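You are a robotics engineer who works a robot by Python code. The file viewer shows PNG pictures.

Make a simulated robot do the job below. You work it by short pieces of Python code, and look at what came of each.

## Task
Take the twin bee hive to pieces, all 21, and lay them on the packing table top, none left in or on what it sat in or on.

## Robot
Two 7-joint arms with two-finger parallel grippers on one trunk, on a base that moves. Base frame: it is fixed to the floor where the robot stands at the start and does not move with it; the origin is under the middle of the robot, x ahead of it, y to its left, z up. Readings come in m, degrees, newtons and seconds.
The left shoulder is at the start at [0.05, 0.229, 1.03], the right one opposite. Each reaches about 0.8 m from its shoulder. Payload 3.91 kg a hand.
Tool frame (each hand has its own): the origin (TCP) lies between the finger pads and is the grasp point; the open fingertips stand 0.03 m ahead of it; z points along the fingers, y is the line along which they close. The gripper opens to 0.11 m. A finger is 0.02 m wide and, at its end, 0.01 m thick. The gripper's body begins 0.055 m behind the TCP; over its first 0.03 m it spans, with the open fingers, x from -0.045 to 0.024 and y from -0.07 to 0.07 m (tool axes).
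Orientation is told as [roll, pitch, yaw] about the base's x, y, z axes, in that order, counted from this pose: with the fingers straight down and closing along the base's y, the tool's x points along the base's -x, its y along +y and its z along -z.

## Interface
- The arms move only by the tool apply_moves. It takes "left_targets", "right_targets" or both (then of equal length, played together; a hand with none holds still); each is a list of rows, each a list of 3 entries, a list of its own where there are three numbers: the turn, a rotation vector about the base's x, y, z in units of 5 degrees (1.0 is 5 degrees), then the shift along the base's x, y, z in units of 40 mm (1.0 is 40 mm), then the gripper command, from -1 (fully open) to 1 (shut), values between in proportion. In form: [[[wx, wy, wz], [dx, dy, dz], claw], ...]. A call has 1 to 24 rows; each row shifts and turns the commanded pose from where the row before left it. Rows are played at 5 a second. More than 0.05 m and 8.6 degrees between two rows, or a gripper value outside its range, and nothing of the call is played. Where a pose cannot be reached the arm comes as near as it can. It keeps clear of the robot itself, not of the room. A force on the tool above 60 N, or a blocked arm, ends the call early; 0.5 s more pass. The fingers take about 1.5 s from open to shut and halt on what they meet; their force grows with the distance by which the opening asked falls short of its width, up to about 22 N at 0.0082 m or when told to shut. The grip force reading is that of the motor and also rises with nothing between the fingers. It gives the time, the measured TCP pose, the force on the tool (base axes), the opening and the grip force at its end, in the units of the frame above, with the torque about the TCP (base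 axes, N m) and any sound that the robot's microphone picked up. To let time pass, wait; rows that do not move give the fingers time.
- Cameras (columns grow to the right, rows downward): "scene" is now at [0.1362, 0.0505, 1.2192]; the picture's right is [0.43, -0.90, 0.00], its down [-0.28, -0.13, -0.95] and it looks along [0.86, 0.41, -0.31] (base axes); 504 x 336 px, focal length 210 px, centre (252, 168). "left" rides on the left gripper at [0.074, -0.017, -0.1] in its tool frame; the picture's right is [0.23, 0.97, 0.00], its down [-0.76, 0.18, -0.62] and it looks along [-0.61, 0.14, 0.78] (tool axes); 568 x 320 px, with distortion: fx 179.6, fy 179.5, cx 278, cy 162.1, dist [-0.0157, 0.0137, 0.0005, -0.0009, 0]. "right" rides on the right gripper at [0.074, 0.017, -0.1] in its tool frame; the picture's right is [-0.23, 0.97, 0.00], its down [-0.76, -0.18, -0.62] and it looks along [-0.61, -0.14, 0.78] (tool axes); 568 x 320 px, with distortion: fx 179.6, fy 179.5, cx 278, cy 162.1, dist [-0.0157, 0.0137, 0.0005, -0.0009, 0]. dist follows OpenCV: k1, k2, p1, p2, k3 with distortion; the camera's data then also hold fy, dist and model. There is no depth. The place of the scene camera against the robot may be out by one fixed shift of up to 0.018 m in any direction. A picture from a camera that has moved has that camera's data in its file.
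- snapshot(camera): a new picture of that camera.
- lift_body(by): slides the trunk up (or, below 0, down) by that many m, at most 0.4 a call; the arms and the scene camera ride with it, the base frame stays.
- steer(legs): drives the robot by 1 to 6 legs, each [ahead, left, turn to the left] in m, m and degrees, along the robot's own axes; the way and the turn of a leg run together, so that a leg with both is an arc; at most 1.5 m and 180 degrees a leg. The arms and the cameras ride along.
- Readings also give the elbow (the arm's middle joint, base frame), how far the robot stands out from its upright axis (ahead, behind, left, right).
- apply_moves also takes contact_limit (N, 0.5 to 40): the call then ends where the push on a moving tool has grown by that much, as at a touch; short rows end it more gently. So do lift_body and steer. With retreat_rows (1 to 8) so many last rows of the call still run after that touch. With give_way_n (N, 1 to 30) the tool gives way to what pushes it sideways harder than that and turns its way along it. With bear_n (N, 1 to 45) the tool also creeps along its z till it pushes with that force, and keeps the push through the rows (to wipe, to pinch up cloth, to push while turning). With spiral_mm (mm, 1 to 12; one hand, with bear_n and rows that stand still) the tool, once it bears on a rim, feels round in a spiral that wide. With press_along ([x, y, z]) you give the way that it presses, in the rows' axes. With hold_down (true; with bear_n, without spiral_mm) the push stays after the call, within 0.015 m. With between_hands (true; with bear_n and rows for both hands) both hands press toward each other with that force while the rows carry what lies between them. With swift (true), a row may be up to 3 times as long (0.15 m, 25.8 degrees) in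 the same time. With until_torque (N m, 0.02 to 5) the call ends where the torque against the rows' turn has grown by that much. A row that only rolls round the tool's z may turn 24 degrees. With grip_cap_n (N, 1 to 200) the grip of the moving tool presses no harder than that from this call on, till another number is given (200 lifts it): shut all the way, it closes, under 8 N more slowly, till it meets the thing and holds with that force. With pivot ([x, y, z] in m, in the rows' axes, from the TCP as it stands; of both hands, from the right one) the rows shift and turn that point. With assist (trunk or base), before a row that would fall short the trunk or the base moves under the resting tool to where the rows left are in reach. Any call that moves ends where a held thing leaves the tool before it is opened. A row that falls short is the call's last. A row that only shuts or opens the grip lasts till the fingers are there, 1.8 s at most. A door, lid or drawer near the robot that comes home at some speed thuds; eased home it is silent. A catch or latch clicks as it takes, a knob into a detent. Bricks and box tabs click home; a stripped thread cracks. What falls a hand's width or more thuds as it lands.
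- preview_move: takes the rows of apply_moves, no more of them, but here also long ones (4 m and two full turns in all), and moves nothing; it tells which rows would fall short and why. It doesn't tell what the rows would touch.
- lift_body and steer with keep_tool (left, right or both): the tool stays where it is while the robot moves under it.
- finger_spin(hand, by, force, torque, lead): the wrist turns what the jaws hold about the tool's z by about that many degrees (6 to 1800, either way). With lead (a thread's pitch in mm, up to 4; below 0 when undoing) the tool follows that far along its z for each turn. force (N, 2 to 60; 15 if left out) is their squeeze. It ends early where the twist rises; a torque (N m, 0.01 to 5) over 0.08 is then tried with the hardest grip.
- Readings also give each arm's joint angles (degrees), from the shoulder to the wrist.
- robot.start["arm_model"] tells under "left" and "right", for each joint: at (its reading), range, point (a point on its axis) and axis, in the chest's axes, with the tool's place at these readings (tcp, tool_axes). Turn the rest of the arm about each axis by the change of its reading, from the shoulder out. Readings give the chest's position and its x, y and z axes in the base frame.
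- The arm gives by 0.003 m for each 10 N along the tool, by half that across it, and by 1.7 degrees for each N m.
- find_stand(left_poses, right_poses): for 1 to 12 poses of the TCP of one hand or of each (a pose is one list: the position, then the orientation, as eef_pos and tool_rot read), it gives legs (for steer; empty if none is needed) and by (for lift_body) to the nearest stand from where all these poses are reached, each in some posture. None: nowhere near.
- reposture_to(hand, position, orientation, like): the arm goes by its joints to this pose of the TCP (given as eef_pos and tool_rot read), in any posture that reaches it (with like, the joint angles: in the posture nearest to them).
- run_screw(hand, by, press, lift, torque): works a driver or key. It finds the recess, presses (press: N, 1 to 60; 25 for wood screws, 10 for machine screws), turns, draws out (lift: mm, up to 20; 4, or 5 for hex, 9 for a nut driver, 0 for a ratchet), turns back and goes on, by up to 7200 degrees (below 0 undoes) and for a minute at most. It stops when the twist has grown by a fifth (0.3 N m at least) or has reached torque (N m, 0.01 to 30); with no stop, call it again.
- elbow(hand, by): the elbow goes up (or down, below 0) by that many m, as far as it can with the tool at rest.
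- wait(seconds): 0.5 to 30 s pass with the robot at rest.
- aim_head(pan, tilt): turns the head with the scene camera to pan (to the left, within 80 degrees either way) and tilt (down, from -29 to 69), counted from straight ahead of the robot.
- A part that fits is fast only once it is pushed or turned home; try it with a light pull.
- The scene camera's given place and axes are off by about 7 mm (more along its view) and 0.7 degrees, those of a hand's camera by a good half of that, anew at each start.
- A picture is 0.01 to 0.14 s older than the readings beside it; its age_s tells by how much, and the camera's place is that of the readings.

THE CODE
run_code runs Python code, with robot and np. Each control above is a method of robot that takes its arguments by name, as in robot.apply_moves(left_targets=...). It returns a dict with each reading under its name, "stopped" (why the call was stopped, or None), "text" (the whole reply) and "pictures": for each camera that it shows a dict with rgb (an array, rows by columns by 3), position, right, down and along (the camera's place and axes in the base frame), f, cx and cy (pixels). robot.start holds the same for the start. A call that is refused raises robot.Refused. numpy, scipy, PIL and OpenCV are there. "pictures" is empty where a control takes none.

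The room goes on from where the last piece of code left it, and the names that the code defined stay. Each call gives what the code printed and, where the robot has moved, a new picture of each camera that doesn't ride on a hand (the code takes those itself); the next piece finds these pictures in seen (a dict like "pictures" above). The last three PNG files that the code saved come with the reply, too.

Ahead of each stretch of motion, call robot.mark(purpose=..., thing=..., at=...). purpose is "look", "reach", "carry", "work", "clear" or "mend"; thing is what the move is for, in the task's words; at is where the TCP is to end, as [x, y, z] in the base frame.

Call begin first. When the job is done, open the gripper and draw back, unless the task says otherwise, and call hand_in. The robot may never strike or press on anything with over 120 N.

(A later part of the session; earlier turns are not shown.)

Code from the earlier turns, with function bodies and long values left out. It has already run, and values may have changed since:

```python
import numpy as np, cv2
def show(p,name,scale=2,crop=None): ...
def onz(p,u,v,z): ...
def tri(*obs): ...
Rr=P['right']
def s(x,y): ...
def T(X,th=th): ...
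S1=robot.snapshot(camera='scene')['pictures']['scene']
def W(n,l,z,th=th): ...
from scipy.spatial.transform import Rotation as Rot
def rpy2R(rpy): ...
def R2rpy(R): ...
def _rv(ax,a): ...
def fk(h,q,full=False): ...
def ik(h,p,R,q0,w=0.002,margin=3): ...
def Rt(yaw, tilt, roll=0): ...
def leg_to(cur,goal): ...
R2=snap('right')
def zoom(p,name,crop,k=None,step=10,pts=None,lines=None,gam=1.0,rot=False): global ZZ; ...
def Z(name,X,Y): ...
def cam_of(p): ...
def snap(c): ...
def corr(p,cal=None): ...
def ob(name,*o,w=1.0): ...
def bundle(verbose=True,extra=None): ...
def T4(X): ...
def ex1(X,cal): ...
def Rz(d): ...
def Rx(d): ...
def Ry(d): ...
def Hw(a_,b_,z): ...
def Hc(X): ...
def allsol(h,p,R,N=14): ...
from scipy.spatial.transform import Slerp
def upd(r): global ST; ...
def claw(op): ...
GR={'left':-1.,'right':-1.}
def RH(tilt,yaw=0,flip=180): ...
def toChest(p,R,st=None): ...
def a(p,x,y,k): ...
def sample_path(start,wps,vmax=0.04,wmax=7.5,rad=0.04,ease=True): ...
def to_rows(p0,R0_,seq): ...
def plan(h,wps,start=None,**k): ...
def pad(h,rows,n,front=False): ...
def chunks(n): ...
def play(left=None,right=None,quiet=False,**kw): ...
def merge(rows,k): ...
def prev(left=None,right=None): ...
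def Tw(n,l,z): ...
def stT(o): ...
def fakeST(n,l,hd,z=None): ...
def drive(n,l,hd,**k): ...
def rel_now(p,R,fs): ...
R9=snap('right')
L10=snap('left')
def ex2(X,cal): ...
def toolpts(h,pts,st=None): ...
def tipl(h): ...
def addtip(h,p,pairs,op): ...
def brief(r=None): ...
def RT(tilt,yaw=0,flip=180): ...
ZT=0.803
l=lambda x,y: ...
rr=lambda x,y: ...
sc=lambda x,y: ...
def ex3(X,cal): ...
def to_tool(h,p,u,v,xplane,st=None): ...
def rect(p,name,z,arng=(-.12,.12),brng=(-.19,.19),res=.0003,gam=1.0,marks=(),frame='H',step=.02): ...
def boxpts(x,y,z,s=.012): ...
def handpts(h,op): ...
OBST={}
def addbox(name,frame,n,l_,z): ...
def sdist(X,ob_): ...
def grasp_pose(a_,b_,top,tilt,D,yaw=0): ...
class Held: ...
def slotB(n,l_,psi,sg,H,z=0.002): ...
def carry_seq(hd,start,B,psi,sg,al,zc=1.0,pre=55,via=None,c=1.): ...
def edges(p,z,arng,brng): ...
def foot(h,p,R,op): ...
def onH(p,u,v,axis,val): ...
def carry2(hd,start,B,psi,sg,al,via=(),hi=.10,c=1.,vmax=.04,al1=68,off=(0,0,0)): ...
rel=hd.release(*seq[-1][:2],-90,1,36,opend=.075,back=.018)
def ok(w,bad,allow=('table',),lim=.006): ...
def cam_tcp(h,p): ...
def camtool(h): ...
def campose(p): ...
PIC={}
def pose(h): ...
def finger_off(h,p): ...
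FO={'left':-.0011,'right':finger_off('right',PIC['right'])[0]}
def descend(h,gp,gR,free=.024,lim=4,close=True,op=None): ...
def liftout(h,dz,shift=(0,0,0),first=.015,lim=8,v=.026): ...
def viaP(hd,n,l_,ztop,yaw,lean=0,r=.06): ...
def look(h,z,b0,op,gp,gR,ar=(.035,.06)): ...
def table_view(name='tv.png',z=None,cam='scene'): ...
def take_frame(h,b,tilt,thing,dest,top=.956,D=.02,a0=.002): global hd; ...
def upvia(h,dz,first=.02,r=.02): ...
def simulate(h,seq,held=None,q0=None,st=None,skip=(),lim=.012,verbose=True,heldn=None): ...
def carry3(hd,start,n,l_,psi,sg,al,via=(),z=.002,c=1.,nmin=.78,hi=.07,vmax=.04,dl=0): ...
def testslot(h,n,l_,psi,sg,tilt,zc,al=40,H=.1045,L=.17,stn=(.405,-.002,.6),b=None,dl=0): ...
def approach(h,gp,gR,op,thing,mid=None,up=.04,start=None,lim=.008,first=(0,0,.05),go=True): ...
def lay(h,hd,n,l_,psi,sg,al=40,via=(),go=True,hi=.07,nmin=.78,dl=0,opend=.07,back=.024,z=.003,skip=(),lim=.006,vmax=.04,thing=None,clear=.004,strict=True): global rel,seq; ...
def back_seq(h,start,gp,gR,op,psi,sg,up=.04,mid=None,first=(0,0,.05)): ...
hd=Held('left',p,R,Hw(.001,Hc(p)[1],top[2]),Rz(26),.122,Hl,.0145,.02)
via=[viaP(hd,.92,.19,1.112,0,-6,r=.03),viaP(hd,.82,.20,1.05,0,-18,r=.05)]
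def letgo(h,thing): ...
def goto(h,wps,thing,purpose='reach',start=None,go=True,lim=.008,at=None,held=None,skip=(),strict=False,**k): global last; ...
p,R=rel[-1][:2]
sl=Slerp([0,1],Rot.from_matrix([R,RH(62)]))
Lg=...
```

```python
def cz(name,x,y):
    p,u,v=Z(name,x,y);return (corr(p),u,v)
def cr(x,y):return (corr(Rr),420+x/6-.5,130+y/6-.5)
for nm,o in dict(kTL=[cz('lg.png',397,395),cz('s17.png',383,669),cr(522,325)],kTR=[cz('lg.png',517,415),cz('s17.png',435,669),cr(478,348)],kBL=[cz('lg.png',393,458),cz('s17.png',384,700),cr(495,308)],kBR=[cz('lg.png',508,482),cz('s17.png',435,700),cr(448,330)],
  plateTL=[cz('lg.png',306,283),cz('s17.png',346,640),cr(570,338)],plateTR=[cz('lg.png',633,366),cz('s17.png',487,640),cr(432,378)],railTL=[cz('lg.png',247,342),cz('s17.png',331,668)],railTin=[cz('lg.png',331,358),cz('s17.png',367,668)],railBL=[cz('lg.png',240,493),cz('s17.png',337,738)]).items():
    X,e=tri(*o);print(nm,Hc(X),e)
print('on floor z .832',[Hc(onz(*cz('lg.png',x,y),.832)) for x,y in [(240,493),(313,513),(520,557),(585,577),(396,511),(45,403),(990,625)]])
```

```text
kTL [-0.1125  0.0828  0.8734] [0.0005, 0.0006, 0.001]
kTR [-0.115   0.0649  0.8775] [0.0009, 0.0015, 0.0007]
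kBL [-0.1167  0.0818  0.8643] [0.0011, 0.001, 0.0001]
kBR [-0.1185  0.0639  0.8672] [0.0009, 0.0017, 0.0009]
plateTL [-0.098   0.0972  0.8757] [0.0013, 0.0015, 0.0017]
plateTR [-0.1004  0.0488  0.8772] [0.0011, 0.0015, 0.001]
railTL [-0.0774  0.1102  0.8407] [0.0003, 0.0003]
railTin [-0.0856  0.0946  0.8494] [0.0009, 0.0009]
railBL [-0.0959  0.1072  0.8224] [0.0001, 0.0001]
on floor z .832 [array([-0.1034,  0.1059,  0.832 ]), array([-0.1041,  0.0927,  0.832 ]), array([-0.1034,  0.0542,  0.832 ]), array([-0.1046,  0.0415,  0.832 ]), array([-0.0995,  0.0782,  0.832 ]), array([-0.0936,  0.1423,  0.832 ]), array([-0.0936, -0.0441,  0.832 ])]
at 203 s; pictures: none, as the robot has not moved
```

```python
def l10(x,y):return (corr(L10),150+x/4-.5,10+y/4-.5)
def r9(x,y):return (corr(R9),35+x/5-.5,5+y/5-.5)
print('kTL',Hc(tri(cz('lg.png',397,395),l10(426,662),r9(703,908),cr(522,325))[0]))
print('kTR',Hc(tri(cz('lg.png',517,415),l10(455,667),r9(732,904),cr(478,348))[0]))
print('blue knob',[Hc(onz(*l10(x,y),.872)) for x,y in[(692,707),(722,712)]])
for av in(-.114,-.118):print(av,[onH(*Z('lg.png',x,y),0,av) for x,y in[(397,395),(517,415),(393,458),(508,482)]])
print('plate',[onH(*Z('lg.png',x,y),0,-.101) for x,y in[(306,283),(633,366),(396,511),(412,315)]],'rail',[onH(*Z('lg.png',x,y),0,-.1055) for x,y in[(247,342),(331,358),(313,513),(578,415)]])
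print(finger_off('left',Lg))
```

```text
kTL [-0.1163  0.0825  0.8764]
kTR [-0.1164  0.0664  0.8792]
blue knob [array([-0.1175, -0.062 ,  0.872 ]), array([-0.1174, -0.0793,  0.872 ])]
-0.114 [array([-0.114 ,  0.0826,  0.8756]), array([-0.114 ,  0.0655,  0.8774]), array([-0.114 ,  0.0812,  0.8626]), array([-0.114 ,  0.0633,  0.8634])]
-0.118 [array([-0.118 ,  0.0827,  0.8798]), array([-0.118 ,  0.0662,  0.8815]), array([-0.118 ,  0.0813,  0.8673]), array([-0.118 ,  0.0641,  0.868 ])]
plate [array([-0.101 ,  0.098 ,  0.8789]), array([-0.101 ,  0.0495,  0.8792]), array([-0.101 ,  0.0782,  0.8339]), array([-0.101 ,  0.0826,  0.8781])] rail [array([-0.1055,  0.1052,  0.8698]), array([-0.1055,  0.0929,  0.8708]), array([-0.1055,  0.0926,  0.8338]), array([-0.1055,  0.0553,  0.8717])]
(0.0004, 0.0495)
at 203 s; pictures: none, as the robot has not moved
```

```python
def gate_in(h,b):
    g=Hw(-.1347,b,.8843);R=RH(62);p,R0_=pose(h)
    m=Hw(-.152,b,.8843)
    robot.mark(purpose='reach',thing=('orange' if h=='left' else 'blue')+' entrance slide',at=list(g))
    play(**{h:to_rows(p,R0_,sample_path((p,R0_,GR[h]),[dict(p=m,R=R,v=.012,c=claw(.026))],ease=False))},quiet=True)
    r=play(**{h:to_rows(m,R,sample_path((m,R,GR[h]),[dict(p=g,v=.0045)],ease=False))},contact_limit=3,quiet=True)
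    if r['stopped']:brief();return False
    play(**{h:[[[0,0,0],[0,0,0],1.0]]});return True
def gate_path(h,p,R,n,l_,yaw,mid,z=.002):
    a0=Hc(p)[0];dn=-.0962-a0
    Rl=Rz(24.3+yaw)@Ry(90)@Rz(-26)@R
    c=Hw(-.0962,Hc(p)[1],.856);off=Rz(24.3+yaw)@Ry(90)@Rz(-26)@(p-c)
    pe=Tw(n,l_,ZT+z)+off
    sl=Slerp([0,1],Rot.from_matrix([R,Rl]))
    pts=(np.array([Hw(*x) for x in boxpts((-.101,-.0962),(Hc(p)[1]-.024,Hc(p)[1]+.024),(.833,.879),.012)])-p)@R
    wps=[dict(p=p+[0,0,.05],v=.011,r=.002),dict(p=p+[0,0,.055]+Hw(-.03,0,0)-Hw(0,0,0),v=.02,r=.01),dict(p=mid,R=sl(.5).as_matrix(),r=.05),dict(p=pe+[0,0,.03],R=Rl,r=.012),dict(p=pe,v=.012)]
    return wps,pts,pe,Rl
if gate_in('left',.0737):
    p,R=pose('left');zoom(PIC['left'],'left.png',(200,50,380,210),5,gam=.8)
    for yaw in (0,-30,-60,-90):
        wps,pts,pe,Rl=gate_path('left',p,R,.60,.17,yaw,Tw(.78,.17,.92));print('yaw',yaw)
        goto('left',wps,'orange entrance slide','carry',go=False,held=pts)
```

```text
t 205.7 stopped:  base [ 0.4053 -0.0019 24.9   ] chest z 1.2282
  left H [-0.1334  0.0736  0.8822] T [0.9366 0.1162 0.8822] rot [-0.4, 62.0, -154.1] F [-0.3, 0.0, 0.5] M [-0.01, 0.0, 0.02] op 0.0151 22.0 q [  67   30 -111  100   -5  -72  -70] el [0.71 0.37 1.11]
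  right H [-0.1778 -0.2781  0.974 ] T [ 0.9027 -0.2367  0.974 ] rot [-53.5, 16.6, 92.9] F [1.1, -0.4, 0.3] M [0.02, -0.01, 0.0] op 0.0696 0.1 q [ 72  44 -98 116  18 -98   1] el [ 0.68 -0.43  1.15]
  > stops so far: 1
left.png k 5 (900, 800)
yaw 0
22 poses; unreachable [] 
 close: {('held', 'hivebody'): (0.0148, 5), ('finger', 'table'): (0.0074, 21), ('held', 'table'): (0.002, 21)} 
 qmin [  66.   30. -111.  101.   -5.  -80. -107.] qmax [  78.   49. -105.  128.   86.  -72.  -70.] qend [  66.   46. -109.  119.   85.  -75. -107.]
22 rows: every row is in reach
NOT RUN
yaw -30
23 poses; unreachable [] 
 close: {('held', 'hivebody'): (0.0128, 5), ('held', 'ladL'): (0.0111, 22), ('finger', 'table'): (0.0074, 22), ('finger', 'ladL'): (0.0096, 22), ('held', 'table'): (0.002, 22)} 
 qmin [  67.   30. -116.  101.   -5.  -84. -122.] qmax [  82.   46. -109.  128.   84.  -72.  -70.] qend [  71.   33. -116.  118.   82.  -82. -122.]
23 rows: every row is in reach
NOT RUN
yaw -60
24 poses; unreachable [] 
 close: {('held', 'ladL'): (0.0107, 22), ('finger', 'table'): (0.0074, 23), ('finger', 'ladL'): (0.0119, 23), ('held', 'table'): (0.002, 23)} 
 qmin [  67.   21. -124.  101.   -5.  -87. -135.] qmax [  87.   44. -109.  130.   79.  -72.  -70.] qend [  75.   21. -124.  120.   77.  -85. -135.]
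24 rows: every row is in reach
NOT RUN
yaw -90
26 poses; unreachable [] 
 close: {('finger', 'table'): (0.0074, 25), ('held', 'table'): (0.002, 25)} 
 qmin [  67.    9. -132.  101.   -5.  -88. -145.] qmax [  92.   43. -109.  134.   72.  -71.  -70.] qend [  78.    9. -132.  125.   69.  -87. -145.]
26 rows: every row is in reach
NOT RUN
at 206 s; pictures: scene, left.png
```

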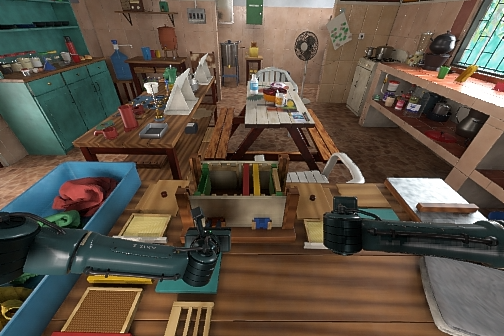

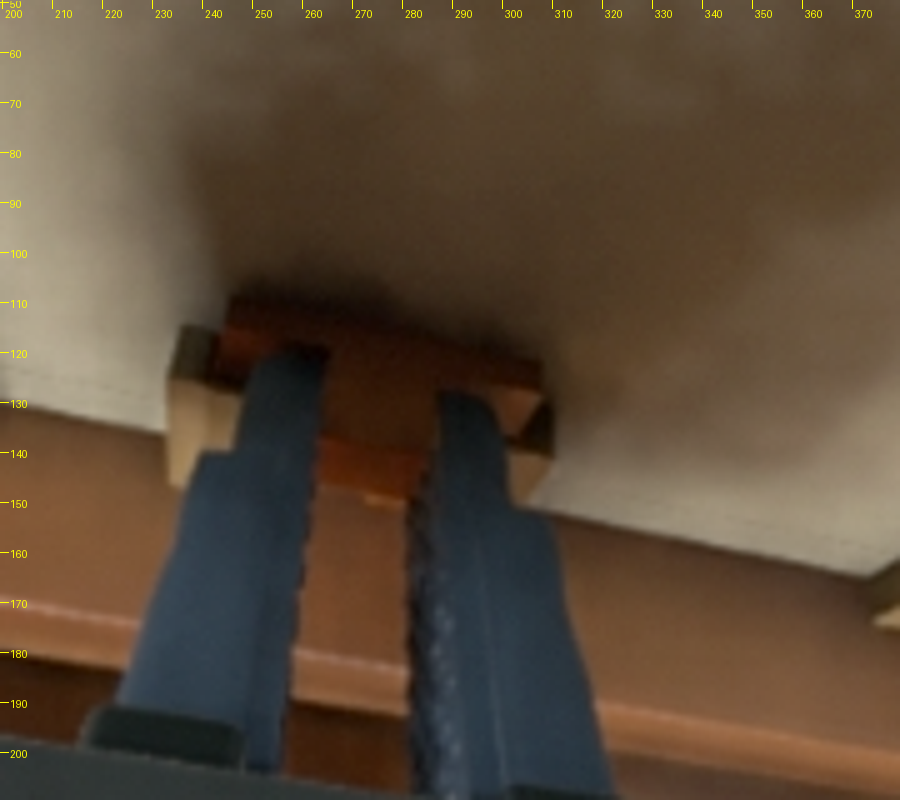

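```python
def gate_out(h,n,l_,yaw,mid,thing):
    p,R=pose(h);wps,pts,pe,Rl=gate_path(h,p,R,n,l_,yaw,mid)
    if goto(h,wps,thing,'carry',go=False,held=pts) is None:pass
    robot.mark(purpose='carry',thing=thing,at=list(pe))
    r=play(**{h:[[[0,0,0],[0,0,.125],1.]]*3},contact_limit=5,quiet=True);print(r[h+'_wrist_force'],r['stopped'])
    if r['stopped']:brief();return None
    if not goto(h,wps,thing,'carry',held=pts,start=(p+[0,0,.015],R)):return None
    return pe,Rl
res=gate_out('left',.595,.17,0,Tw(.78,.17,.92),'orange entrance slide')
p,R=pose('left');print(T4(p),T4(res[0]));zoom(PIC['left'],'left.png',(150,20,420,230),4,gam=.8)
```

```text
22 poses; unreachable [] 
 close: {('held', 'hivebody'): (0.0148, 5), ('finger', 'table'): (0.0074, 21), ('held', 'table'): (0.002, 21)} 
 qmin [  66.   30. -111.  101.   -5.  -80. -106.] qmax [  78.   49. -105.  128.   86.  -72.  -70.] qend [  66.   46. -109.  120.   84.  -75. -106.]
22 rows: every row is in reach
NOT RUN
[-3.2, -1.0, -0.1] None
21 poses; unreachable [] 
 close: {('finger', 'hivebody'): (0.0071, 3), ('held', 'hivebody'): (0.0017, 3), ('finger', 'table'): (0.0074, 20), ('held', 'table'): (0.002, 20)} 
 qmin [  66.   31. -110.  103.   -3.  -80. -106.] qmax [  78.   49. -105.  128.   86.  -73.  -72.] qend [  66.   46. -109.  120.   84.  -75. -106.]
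21 rows: every row is in reach
NOT RUN
Traceback (most recent call last):
  File "code82", line 11, in <module>
    p,R=pose('left');print(T4(p),T4(res[0]));zoom(PIC['left'],'left.png',(150,20,420,230),4,gam=.8)
                                    ~~~^^^
TypeError: 'NoneType' object is not subscriptable
at 207 s; pictures: scene
```

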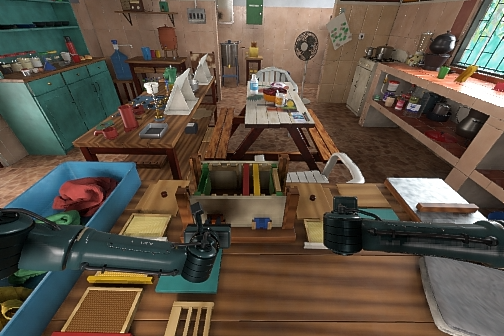

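```python
p1,R=pose('left');print(Hc(p1),Hc(p));pb=p1-[0,0,p1[2]-p[2]]
wps,pts,pe,Rl=gate_path('left',pb,R,.595,.17,0,Tw(.78,.17,.92))
wps[0]['p']=wps[0]['p']+Hw(-.0008,0,0)-Hw(0,0,0)
if goto('left',wps,'orange entrance slide','carry',held=pts,skip=('hivebody',)):
    p,R=pose('left');print(T4(p),T4(pe));zoom(PIC['left'],'left.png',(150,20,420,230),4,gam=.8)
```

```text
[-0.1327  0.073   0.897 ] [-0.1327  0.073   0.897 ]
22 poses; unreachable [] 
 close: {('finger', 'table'): (0.0073, 21), ('finger', 'ladL'): (0.0076, 21), ('held', 'table'): (0.002, 21)} 
 qmin [  66.   31. -110.  103.   -3.  -81. -109.] qmax [  78.   49. -104.  128.   87.  -73.  -72.] qend [  66.   45. -108.  117.   86.  -76. -109.]
22 rows: every row is in reach
NOT RUN
at 207 s; pictures: scene
```

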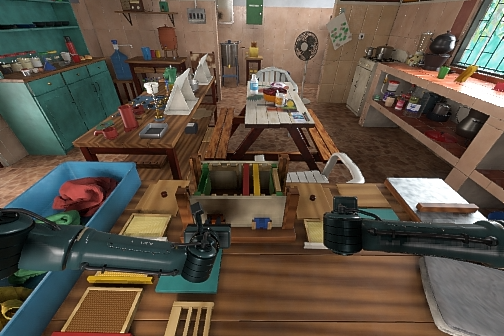

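```python
pb=p1-[0,0,.014]
wps,pts,pe,Rl=gate_path('left',pb,R,.595,.17,0,Tw(.78,.17,.92))
wps[0]['p']=wps[0]['p']+Hw(-.0008,0,0)-Hw(0,0,0)
if goto('left',wps,'orange entrance slide','carry',held=pts,skip=('hivebody',)):
    p,R=pose('left');print(T4(p),T4(pe));zoom(PIC['left'],'left.png',(150,20,420,230),4,gam=.8)
```

```text
21 poses; unreachable [] 
 close: {('finger', 'table'): (0.0073, 20), ('held', 'table'): (0.002, 20)} 
 qmin [  66.   31. -110.  103.   -3.  -80. -106.] qmax [  78.   49. -105.  128.   86.  -73.  -72.] qend [  66.   46. -109.  119.   84.  -75. -106.]
21 rows: every row is in reach
t 211.3 stopped:  base [ 0.4053 -0.0019 24.9   ] chest z 1.2289
  left H [-0.4452  0.1352  0.8412] T [0.6231 0.1685 0.8412] rot [0.1, -27.9, -155.7] F [-0.1, 0.5, -0.9] M [0.03, 0.0, 0.01] op 0.0151 22.0 q [  65   46 -109  119   84  -75 -107] el [0.66 0.44 1.12]
  right H [-0.1778 -0.2781  0.974 ] T [ 0.9027 -0.2366  0.974 ] rot [-53.5, 16.6, 92.9] F [0.0, -0.8, -0.1] M [-0.02, 0.0, -0.01] op 0.0696 0.0 q [ 72  44 -98 116  17 -98   1] el [ 0.68 -0.43  1.15]
  > stops so far: 1
[0.6226 0.1706 0.8414] [0.622  0.17   0.8415]
left.png k 4 (1080, 840)
at 211 s; pictures: scene, left.png
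```

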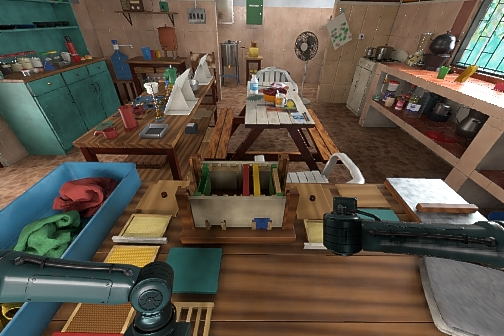

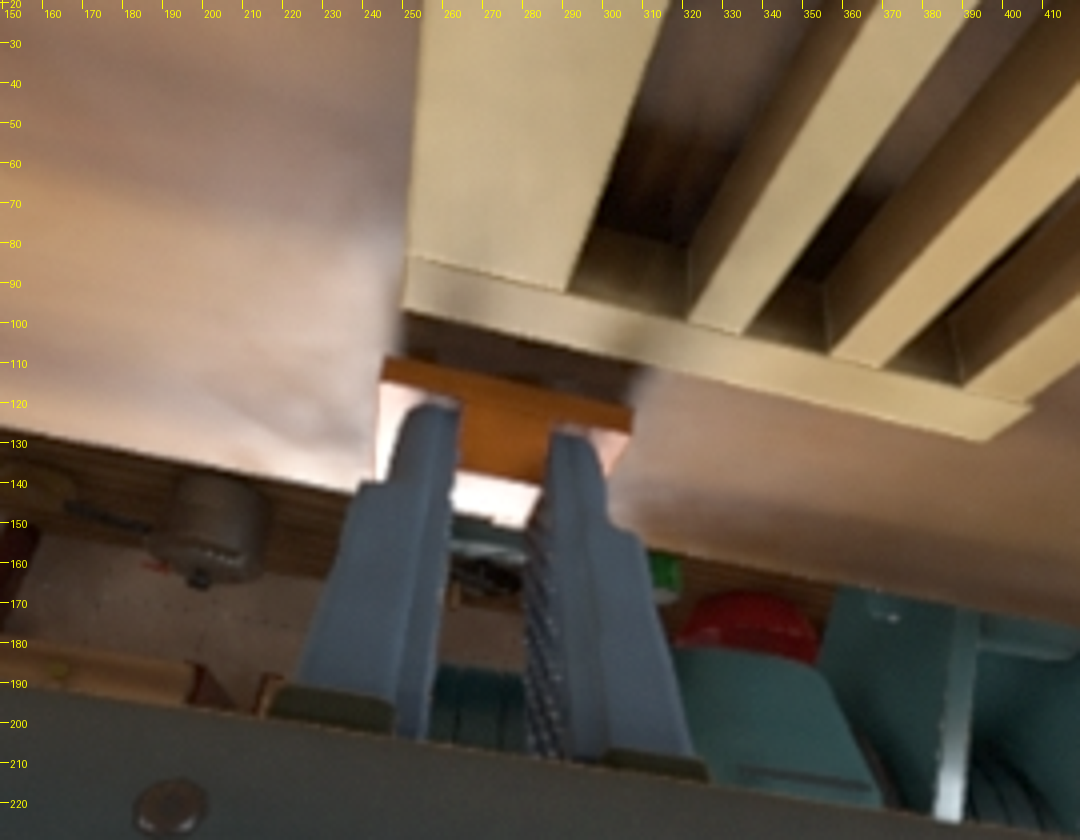

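```python
print('edge',[T4(onz(*cz('left.png',x,y),ZT)) for x,y in[(0,425),(340,490),(700,560),(1080,625)]])
robot.mark(purpose='clear',thing='orange entrance slide',at=list(Tw(.90,.27,1.04)))
p,R=pose('left')
play(left=[[[0,0,0],[0,0,-.03],claw(.0152)][:2]+[1.0]],quiet=True)
play(left=[[[0,0,0],[0,0,0],claw(.034)]],quiet=True)
addbox('gateL','T',(.57,.62),(.145,.195),(ZT,ZT+.021))
p,R=pose('left');sl=Slerp([0,1],Rot.from_matrix([R,RH(16)]))
sqL=sample_path((p,R,GR['left']),[dict(p=p+Tw(.012,0,.035),v=.018,r=.015),dict(p=Tw(.76,.22,.96),R=sl(.45).as_matrix(),r=.06),dict(p=Tw(.92,.28,1.04),R=RH(16),c=claw(.05))])
simulate('left',sqL,lim=.012)
gp,gR=grasp_pose(.002,-.0553+FO['right'],.956,29,.02)
pr,Rr_=pose('right')
sqR=back_seq('right',(pr,Rr_,GR['right']),gp,gR,.0225,0,0,mid=Tw(.95,-.16,1.05),first=None)
simulate('right',sqR,lim=.012)
rL=to_rows(p,R,sqL);rR=to_rows(pr,Rr_,sqR);o=prev(left=rL,right=rR)
if 'every row is in reach' in o['text']:
    robot.mark(purpose='reach',thing='right yellow frame',at=list(gp))
    play(left=rL,right=rR);look('right',.956,-.055,.0225,gp,gR);pose('left');show(PIC['left'],'left.png',1.5)
```

```text
edge [array([0.5628, 0.2833, 0.803 ]), array([0.5633, 0.2029, 0.803 ]), array([0.5635, 0.1059, 0.803 ]), array([ 0.5692, -0.0086,  0.803 ])]
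12 poses; unreachable [] 
 close: {('finger', 'gateL'): (-0.0016, 0)} 
 qmin [  66.   47. -108.  102.   78.  -83. -131.] qmax [  91.   57.  -93.  123.   88.  -76. -106.] qend [  91.   56.  -93.  102.   78.  -77. -131.]
14 poses; unreachable [] 
 close: {} 
 qmin [  75.    4. -100.   54.   19.  -96. -124.] qmax [ 91.  44. -97. 117.  69. -64.  -6.] qend [  87.    4.  -97.   54.   69.  -64. -124.]
16 rows: every row is in reach
t 216.3 stopped:  base [ 0.4053 -0.0019 24.9   ] chest z 1.2311
  left H [-0.143   0.2362  1.0395] T [0.9222 0.2784 1.0395] rot [-0.1, 16.1, -154.3] F [0.1, 0.3, -0.3] M [0.01, -0.01, 0.0] op 0.05 0.0 q [  90   56  -92  101   78  -77 -132] el [0.64 0.48 1.23]
  right H [-0.0064 -0.0555  1.0078] T [ 1.0674 -0.0091  1.0078] rot [0.0, 28.8, -153.7] F [0.2, 0.3, -0.3] M [-0.01, 0.0, 0.01] op 0.0222 0.1 q [  87    4  -97   53   69  -64 -125] el [ 0.77 -0.22  1.21]
  > stops so far: 1
tcp [-0.0074 -0.0557  1.0081] [   0.1   28.7 -153.8] finger (0.0005, 0.0433) edges [-31.2, -45.4, -64.4]
at 216 s; pictures: scene, rect.png, left.png
```

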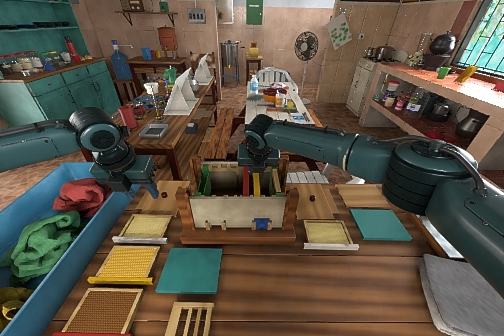

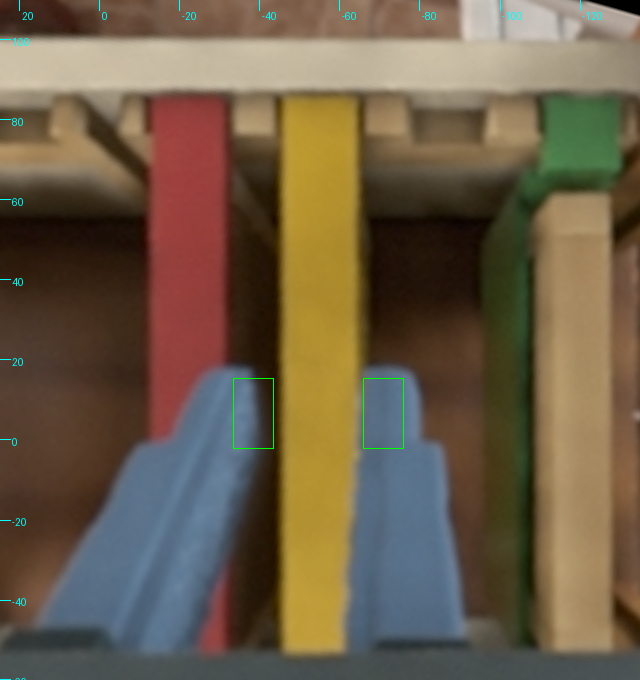

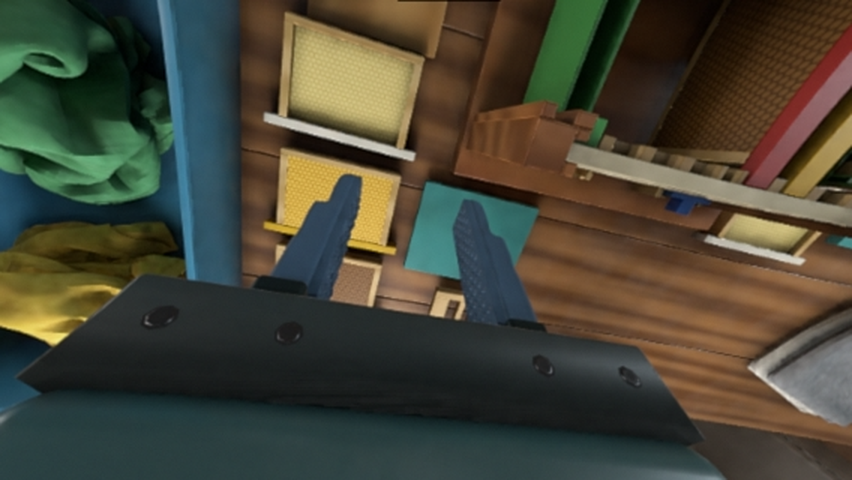

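```python
FO['right']=.0006
if take_frame('right',-.0549,29,'right yellow frame',Tw(.825,-.31,.885)):
    via=upvia('right',.158)+[viaP(hd,.90,-.24,1.11,-52,12,r=.05)]
    if lay('right',hd,.853,-.32,-90,1,via=via,hi=.06,thing='right yellow frame',lim=.004):
        letgo('right','right yellow frame')
        addbox('yellowR','T',(.801,.908),(-.405,-.235),(ZT,ZT+.019))
        gp,gR=grasp_pose(.002,-.0215+FO['right'],.956,31,.02)
        if approach('right',gp,gR,.034,'right red frame',mid=Tw(.89,-.2,1.05),start=rel[-1],first=Tw(.012,0,.05)):
            look('right',.956,-.022,.034,gp,gR);table_view()
```

```text
t 219.1 stopped:  base [ 0.4053 -0.0019 24.9   ] chest z 1.2311
  left H [-0.1431  0.2362  1.0393] T [0.9221 0.2784 1.0393] rot [-0.1, 16.0, -154.3] F [0.4, -0.1, 0.7] M [-0.03, 0.0, -0.01] op 0.05 0.0 q [  90   56  -92  101   78  -77 -132] el [0.64 0.48 1.23]
  right H [-0.007  -0.0544  0.9673] T [ 1.0668 -0.008   0.9673] rot [0.2, 29.4, -153.8] F [1.1, -0.5, 0.6] M [0.01, -0.05, 0.01] op 0.0178 22.3 q [  83    2  -98   51   66  -60 -124] el [ 0.77 -0.22  1.19]
  > stops so far: 1
36 poses; unreachable [] 
 close: {('held', 'whiteR'): (0.0045, 26), ('held', 'table'): (0.003, 26), ('finger', 'table'): (0.0044, 31)} 
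 qmin [  60.    3. -115.   51.   -3.  -97. -128.] qmax [100.  58. -92. 126.  73. -61.  18.] qend [  60.   56. -115.  125.   -3.  -97.   17.]
36 rows: every row is in reach
t 225.3 stopped:  base [ 0.4053 -0.0019 24.9   ] chest z 1.2288
  left H [-0.143   0.2361  1.0391] T [0.9222 0.2783 1.0391] rot [-0.1, 16.0, -154.3] F [-0.2, 0.2, -0.5] M [0.01, 0.01, 0.01] op 0.05 0.2 q [  93   56  -95  101   79  -76 -132] el [0.65 0.48 1.24]
  right H [-0.2602 -0.3457  0.8867] T [ 0.8224 -0.3067  0.8867] rot [-53.4, 18.3, 91.0] F [0.4, -0.7, -3.7] M [-0.01, 0.11, -0.04] op 0.0177 22.3 q [  68   54 -117  121    4  -93   16] el [ 0.64 -0.47  1.15]
  > stops so far: 1
off target [-0.001   0.0013 -0.0011] 0.5
release: None [0.1, 0.7, 0.9] ['stops so far: 1']
16 poses; unreachable [] 
 close: {} 
 qmin [  69.   -2. -120.   49.    1.  -97. -121.] qmax [  98.   59. -103.  134.   72.  -61.   13.] qend [  89.   -2. -103.   49.   72.  -61. -121.]
16 rows: every row is in reach
t 231.6 stopped:  base [ 0.4053 -0.0019 24.9   ] chest z 1.2299
  left H [-0.1431  0.2362  1.0393] T [0.9221 0.2784 1.0393] rot [-0.1, 16.1, -154.3] F [-0.3, 0.0, 0.3] M [0.0, -0.01, -0.02] op 0.05 0.1 q [  93   56  -95  101   79  -76 -132] el [0.65 0.47 1.24]
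  right H [-0.0072 -0.0198  1.0063] T [1.0655 0.0266 1.0063] rot [-0.1, 31.0, -153.5] F [-0.3, -0.1, -0.2] M [0.02, -0.01, 0.0] op 0.0342 0.1 q [  90   -2 -104   49   73  -60 -122] el [ 0.77 -0.19  1.22]
  > stops so far: 1
tcp [-0.0089 -0.02    1.0075] [  -0.1   30.9 -153.5] finger (0.0001, 0.0556) edges [-11.4, -30.6]
at 232 s; pictures: scene, rect.png, tv.png
```

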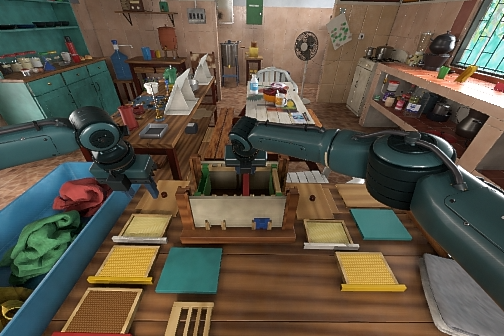

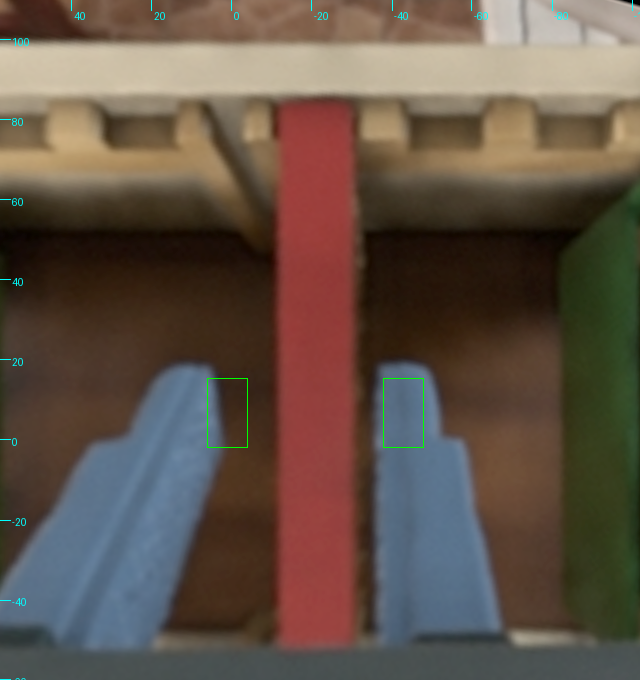

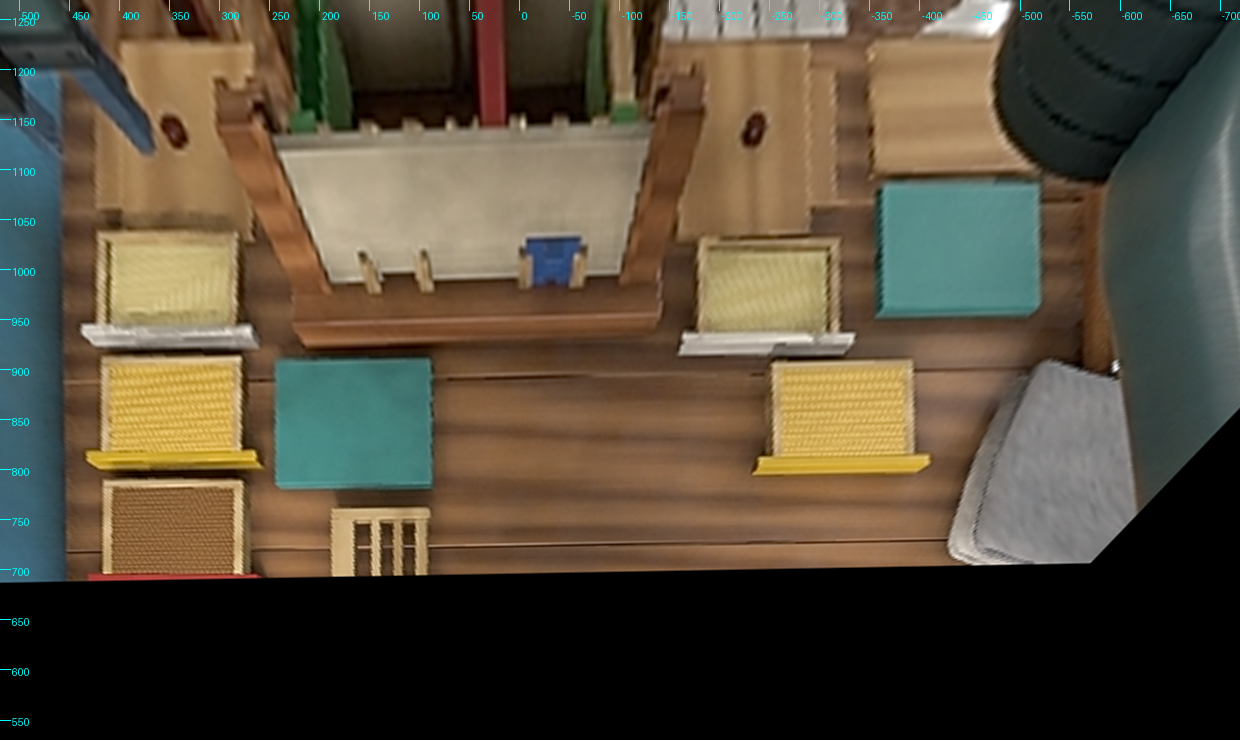

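```python
OBST.pop('ladL');addbox('ladL','T',(.64,.762),(.089,.19),(ZT,ZT+.015))
if take_frame('right',-.021,31,'right red frame',Tw(.70,-.31,.88)):
    via=upvia('right',.158)+[viaP(hd,.90,-.25,1.11,-52,12,r=.05)]
    done=lay('right',hd,.731,-.322,-90,1,al=35,opend=.075,via=via,nmin=.83,hi=.055,thing='right red frame',lim=.004)
```

```text
t 234.5 stopped:  base [ 0.4053 -0.0019 24.9   ] chest z 1.2299
  left H [-0.1431  0.2362  1.0392] T [0.9221 0.2784 1.0392] rot [-0.1, 16.0, -154.3] F [-1.0, 0.0, 0.2] M [0.0, -0.02, 0.02] op 0.05 0.1 q [  93   56  -95  101   79  -76 -132] el [0.65 0.47 1.24]
  right H [-0.0076 -0.0204  0.9662] T [1.0652 0.026  0.9662] rot [-0.2, 31.0, -154.2] F [1.1, -0.4, -0.4] M [0.0, -0.03, 0.0] op 0.0176 22.1 q [  85   -4 -105   46   70  -57 -121] el [ 0.76 -0.19  1.2 ]
  > stops so far: 1
38 poses; unreachable [] 
 close: {('held', 'table'): (0.003, 29), ('held', 'yellowR'): (0.0069, 29), ('finger', 'table'): (0.0041, 35)} 
 qmin [  37.   -4. -132.   46.  -28. -113. -126.] qmax [108.  61. -98. 140.  78. -57.  33.] qend [  37.   61. -115.  135.  -28. -113.   22.]
38 rows: every row is in reach
t 241.5 stopped:  base [ 0.4053 -0.0019 24.9   ] chest z 1.2282
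  left H [-0.1431  0.2362  1.0392] T [0.9221 0.2784 1.0392] rot [-0.1, 16.0, -154.3] F [0.5, -0.3, -0.2] M [0.01, 0.02, 0.01] op 0.05 0.0 q [  93   56  -95  101   79  -76 -132] el [0.65 0.47 1.24]
  right H [-0.3889 -0.3466  0.8791] T [ 0.6937 -0.3114  0.8791] rot [-59.0, 16.7, 87.8] F [0.8, 0.2, -1.5] M [-0.03, 0.05, -0.03] op 0.0177 21.9 q [  48   59 -118  134  -19 -111   24] el [ 0.58 -0.49  1.11]
  > stops so far: 1
off target [-0.0007  0.0013 -0.0018] 0.5
at 241 s; pictures: scene
```

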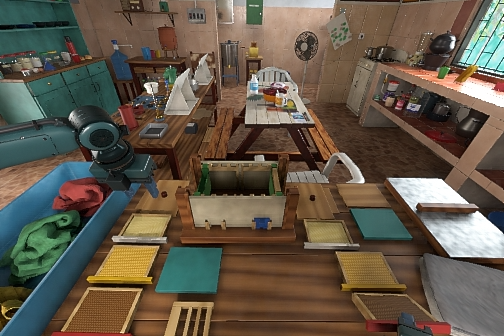

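```python
letgo('right','right red frame')
addbox('redR','T',(.679,.786),(-.407,-.237),(ZT,ZT+.019))
p,R=rel[-1][:2];sl=Slerp([0,1],Rot.from_matrix([R,RH(62)]))
if goto('right',[dict(p=p+Tw(.005,0,.025),v=.02,r=.012),dict(p=p+Tw(.09,.04,.05),R=sl(.25).as_matrix(),r=.05),dict(p=Tw(.84,-.08,.91),R=sl(.85).as_matrix(),r=.04),dict(p=Hw(-.172,-.0715,.885),R=RH(62),c=claw(.03),v=.03)],'blue entrance slide',start=rel[-1],at=Hw(-.135,-.0715,.884),wmax=8.2):
    pose('right');Rg=PIC['right'];zoom(Rg,'rg.png',(190,30,370,200),6,gam=.8)
```

```text
release: None [0.4, 0.2, 0.3] ['stops so far: 1']
15 poses; unreachable [] 
 close: {} 
 qmin [  36.   18. -114.  100.  -29. -113.  -67.] qmax [  68.   64. -108.  140.   -2.  -80.   20.] qend [  68.   18. -114.  100.   -2.  -80.  -67.]
15 rows: every row is in reach
t 247.4 stopped:  base [ 0.4053 -0.0019 24.9   ] chest z 1.227
  left H [-0.1431  0.2362  1.0393] T [0.9221 0.2784 1.0393] rot [-0.1, 16.1, -154.3] F [-0.3, -0.7, -0.6] M [0.0, 0.01, 0.02] op 0.05 0.1 q [  93   56  -95  101   79  -76 -132] el [0.64 0.48 1.24]
  right H [-0.1713 -0.072   0.8862] T [ 0.903  -0.0305  0.8862] rot [0.0, 62.0, -153.6] F [0.1, -0.8, 0.7] M [0.02, 0.0, 0.0] op 0.0296 0.1 q [  70   17 -117  100   -1  -80  -65] el [ 0.74 -0.3   1.12]
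  > stops so far: 1
rg.png k 6 (1080, 1020)
at 247 s; pictures: scene, rg.png
```

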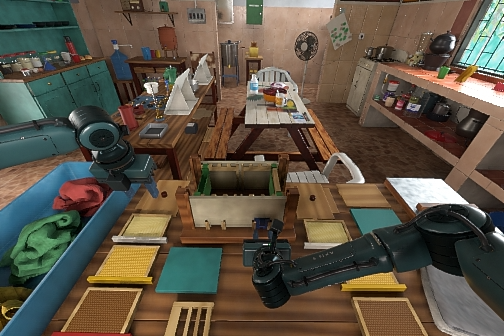

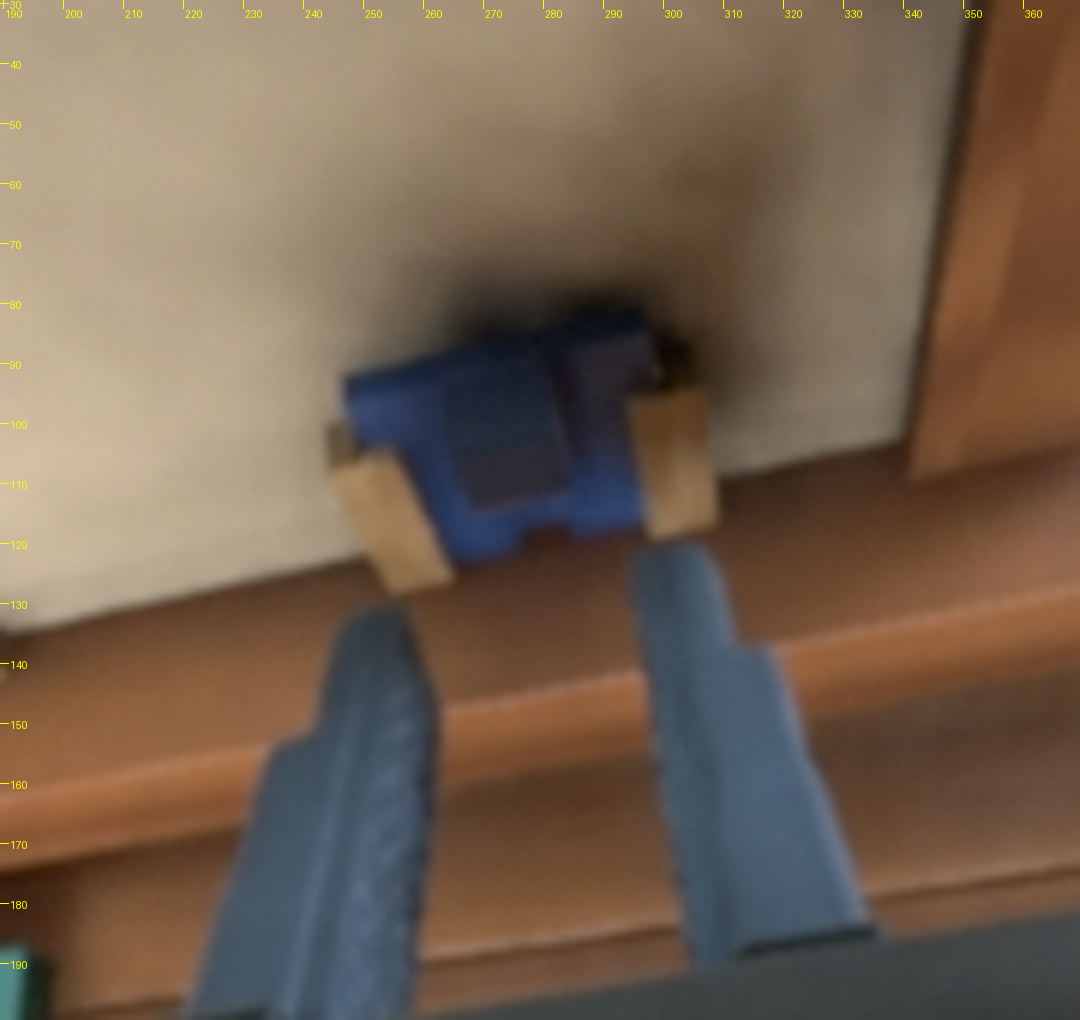

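```python
kn=[onH(*Z('rg.png',x,y),0,-.1165) for x,y in[(447,460),(558,440),(472,514),(572,492)]];print(kn)
print('plate',[onH(*Z('rg.png',x,y),0,-.101) for x,y in[(347,400),(648,330)]])
bb=(kn[0][1]+kn[1][1])/2+FO['right'];print(bb)
if gate_in('right',bb):
    p0,R=pose('right');print(Hc(p0))
    wps,pts,pe,Rl=gate_path('right',p0,R,.60,-.185,0,Tw(.78,-.12,.92))
    robot.mark(purpose='carry',thing='blue entrance slide',at=list(pe))
    r=play(right=[[[0,0,0],[0,0,.125],1.]]*3,contact_limit=5,quiet=True);print(r['right_wrist_force'],r['stopped'])
    if not r['stopped'] and goto('right',wps,'blue entrance slide','carry',held=pts,skip=('hivebody',)):
        p,R=pose('right');print(T4(p),T4(pe));zoom(PIC['right'],'right.png',(150,20,420,230),4,gam=.8)
```

```text
[array([-0.1165, -0.0628,  0.8798]), array([-0.1165, -0.0793,  0.8788]), array([-0.1165, -0.0632,  0.8667]), array([-0.1165, -0.0793,  0.8667])]
plate [array([-0.101 , -0.0481,  0.8804]), array([-0.101, -0.095,  0.88 ])]
-0.07045
t 250.3 stopped:  base [ 0.4053 -0.0019 24.9   ] chest z 1.2275
  left H [-0.1431  0.2363  1.0392] T [0.9221 0.2785 1.0392] rot [-0.1, 16.0, -154.3] F [0.5, -0.5, -0.1] M [-0.02, 0.0, -0.01] op 0.05 0.0 q [  93   56  -95  101   79  -76 -132] el [0.64 0.48 1.24]
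  right H [-0.1319 -0.0694  0.8843] T [ 0.9424 -0.0267  0.8843] rot [-0.1, 62.0, -154.1] F [0.3, -0.2, 0.2] M [-0.01, 0.02, 0.0] op 0.0152 21.9 q [  71   15 -116   92    2  -74  -66] el [ 0.74 -0.29  1.13]
  > stops so far: 1
[-0.1327 -0.0711  0.8847]
[0.0, -0.6, 0.1] None
21 poses; unreachable [] 
 close: {('finger', 'table'): (0.0073, 20), ('held', 'table'): (0.002, 20)} 
 qmin [  70.   16. -115.   96.    3.  -82. -109.] qmax [  81.   50. -108.  127.   88.  -72.  -67.] qend [  70.   48. -114.  119.   86.  -72. -109.]
21 rows: every row is in reach
t 255.9 stopped:  base [ 0.4053 -0.0019 24.9   ] chest z 1.2265
  left H [-0.1431  0.2362  1.0394] T [0.9221 0.2784 1.0394] rot [-0.1, 16.1, -154.3] F [-0.8, -0.5, 0.2] M [0.01, 0.02, 0.02] op 0.05 0.1 q [  93   56  -95  101   79  -76 -132] el [0.65 0.48 1.23]
  right H [-0.4486 -0.2164  0.8414] T [ 0.6302 -0.1831  0.8414] rot [0.0, -27.5, -155.8] F [-0.9, 0.3, 0.1] M [-0.01, -0.02, -0.01] op 0.0152 22.4 q [  72   48 -115  120   86  -71 -109] el [ 0.67 -0.44  1.15]
  > stops so far: 1
[ 0.6293 -0.184   0.8421] [ 0.6287 -0.185   0.8415]
right.png k 4 (1080, 840)
at 256 s; pictures: scene, right.png
```

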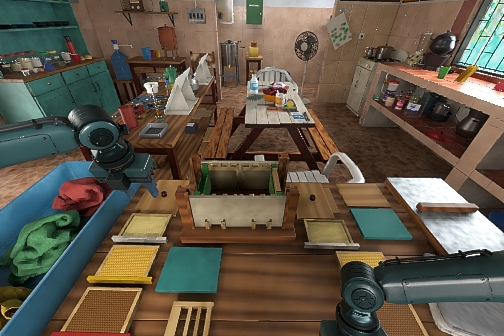

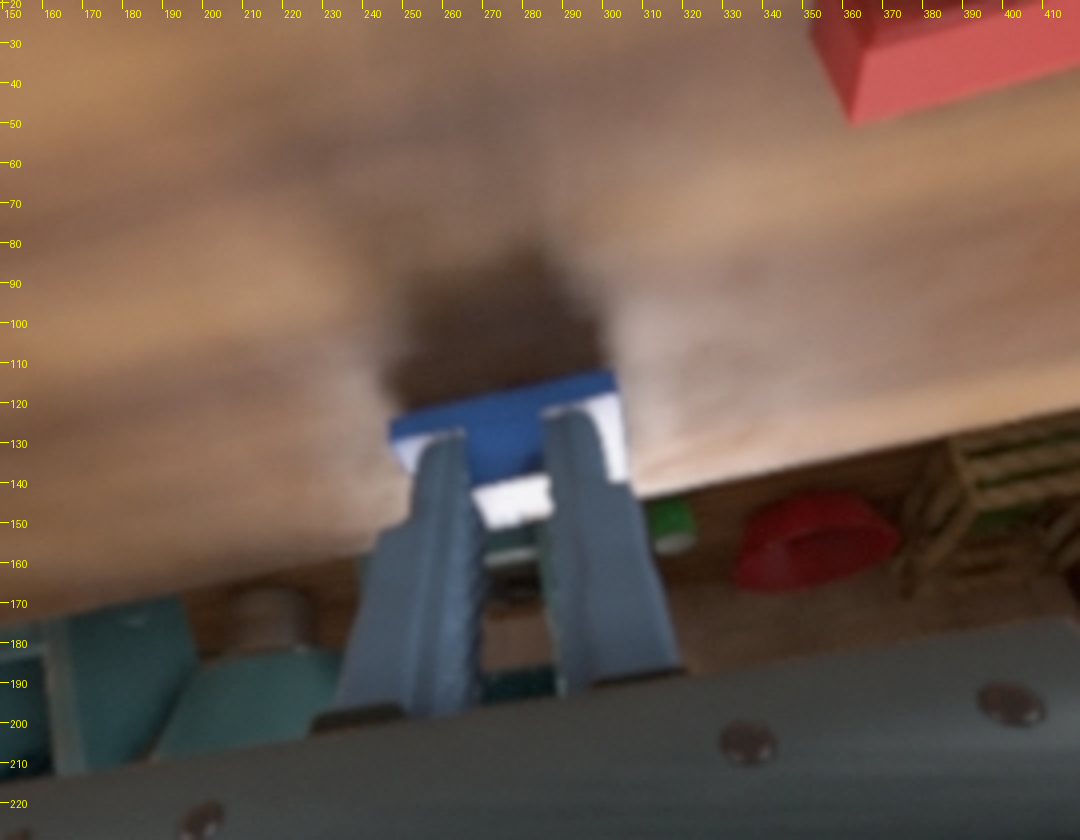

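```python
print('edge',[T4(onz(*cz('right.png',x,y),ZT)) for x,y in[(0,620),(360,553),(650,497),(1080,405)]],'red bar',T4(onz(*cz('right.png',850,125),ZT)))
print('cloth',[T4(onz(*a(corr(S1),x,y,3),ZT+.003)) for x,y in [(835,207),(900,208),(998,207)]],[T4(onz(*a(corr(R2),x,y,2),ZT+.005)) for x,y in [(278,116),(190,99),(104,84)]])
robot.mark(purpose='clear',thing='blue entrance slide',at=list(Tw(.64,-.185,.88)))
play(right=[[[0,0,0],[0,0,-.04],1.0]],quiet=True)
play(right=[[[0,0,0],[0,0,0],claw(.034)]],quiet=True)
addbox('gateR','T',(.577,.626),(-.21,-.16),(ZT,ZT+.021))
for tl in (20,24):testslot('right',.617,-.47,-90,1,tl,1.227,H=.1,L=.122,b=-.122,al=38)
gp,gR=grasp_pose(.001,-.122+FO['right'],.955,21,.02)
p,R=pose('right');sl=Slerp([0,1],Rot.from_matrix([R,gR]))
if goto('right',[dict(p=p+Tw(.012,0,.035),v=.018,r=.015),dict(p=Tw(.78,-.16,.97),R=sl(.45).as_matrix(),r=.06),dict(p=Tw(.95,-.10,1.05),R=sl(.9).as_matrix(),r=.04),dict(p=gp+[0,0,.065],R=gR,r=.015,c=claw(.03)),dict(p=gp+[0,0,.04],v=.016)],'right feeder insert',at=gp,skip=('gateR',)):
    look('right',.955,-.122,.03,gp,gR)
```

```text
edge [array([ 0.573 , -0.0136,  0.803 ]), array([ 0.57  , -0.1298,  0.803 ]), array([ 0.5692, -0.2126,  0.803 ]), array([ 0.5729, -0.3183,  0.803 ])] red bar [ 0.667  -0.2447  0.803 ]
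cloth [array([ 0.7165, -0.4261,  0.806 ]), array([ 0.6829, -0.5037,  0.806 ]), array([ 0.6361, -0.6238,  0.806 ])] [array([ 0.7218, -0.4256,  0.808 ]), array([ 0.6774, -0.5312,  0.808 ]), array([ 0.641 , -0.6274,  0.808 ])]
right 0.617 -0.47 -90 1 zc 1.227 bad [] {('held', 'cloth'): (-0.0036, 28), ('held', 'redR'): (0.002, 30)} 
    qmin [  33.    7. -132.   48.  -61. -102. -145.] qmax [ 85. 112. -43. 140.  69. -50.  48.] qend [  33.   99. -132.  129.  -61.  -75.   48.] wrist [ 0.41 -0.4   0.98]
right 0.617 -0.47 -90 1 zc 1.227 bad [] {('held', 'cloth'): (-0.0036, 28), ('held', 'redR'): (0.002, 30)} 
    qmin [  21.    9. -121.   55.  -56. -100. -141.] qmax [ 84. 108. -45. 141.  65. -58.  46.] qend [  21.   95. -121.  130.  -56.  -82.   46.] wrist [ 0.41 -0.38  0.98]
17 poses; unreachable [] 
 close: {('finger', 'table'): (0.0143, 0), ('finger', 'hivebody'): (0.012, 16)} 
 qmin [  72.   10. -115.   51.   81.  -80. -136.] qmax [  96.   49.  -98.  122.   91.  -67. -108.] qend [  89.   10.  -99.   51.   81.  -67. -136.]
17 rows: every row is in reach
t 261.0 stopped:  base [ 0.4053 -0.0019 24.9   ] chest z 1.2254
  left H [-0.1431  0.2364  1.0392] T [0.9221 0.2786 1.0392] rot [0.0, 16.0, -154.3] F [-1.1, 0.0, -0.4] M [0.0, 0.02, -0.01] op 0.05 0.0 q [  93   56  -95  101   80  -77 -132] el [0.64 0.48 1.23]
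  right H [-0.0047 -0.1197  1.0068] T [ 1.071  -0.0732  1.0068] rot [0.1, 20.7, -154.2] F [-0.4, 0.0, 0.2] M [-0.02, -0.03, -0.02] op 0.0296 0.1 q [  89    9  -98   51   80  -68 -137] el [ 0.77 -0.26  1.22]
  > stops so far: 1
tcp [-0.0057 -0.1228  1.0062] [   0.1   20.6 -154.3] finger (0.0001, 0.0508) edges [-114.4, -129.8, -134.0, -136.4]
at 261 s; pictures: scene, rect.png
```

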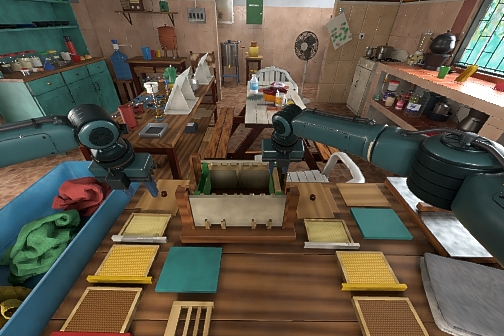

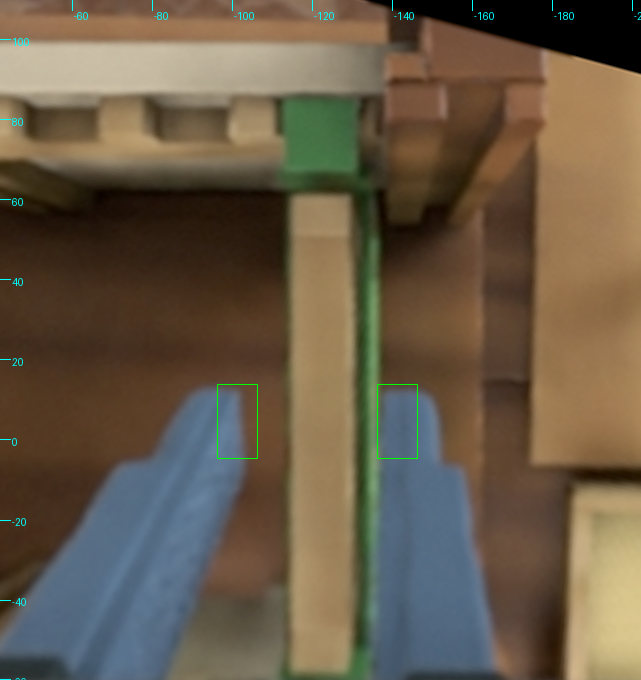

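```python
pose('left');pose('right');Lq=PIC['left'];Rq=PIC['right']
zoom(Lq,'lq.png',(320,0,440,130),7,gam=.7);zoom(Rq,'rq.png',(0,60,160,230),6,gam=.7)
```

```text
lq.png k 7 (840, 910)
rq.png k 6 (960, 1020)
at 261 s; pictures: lq.png, rq.png
```

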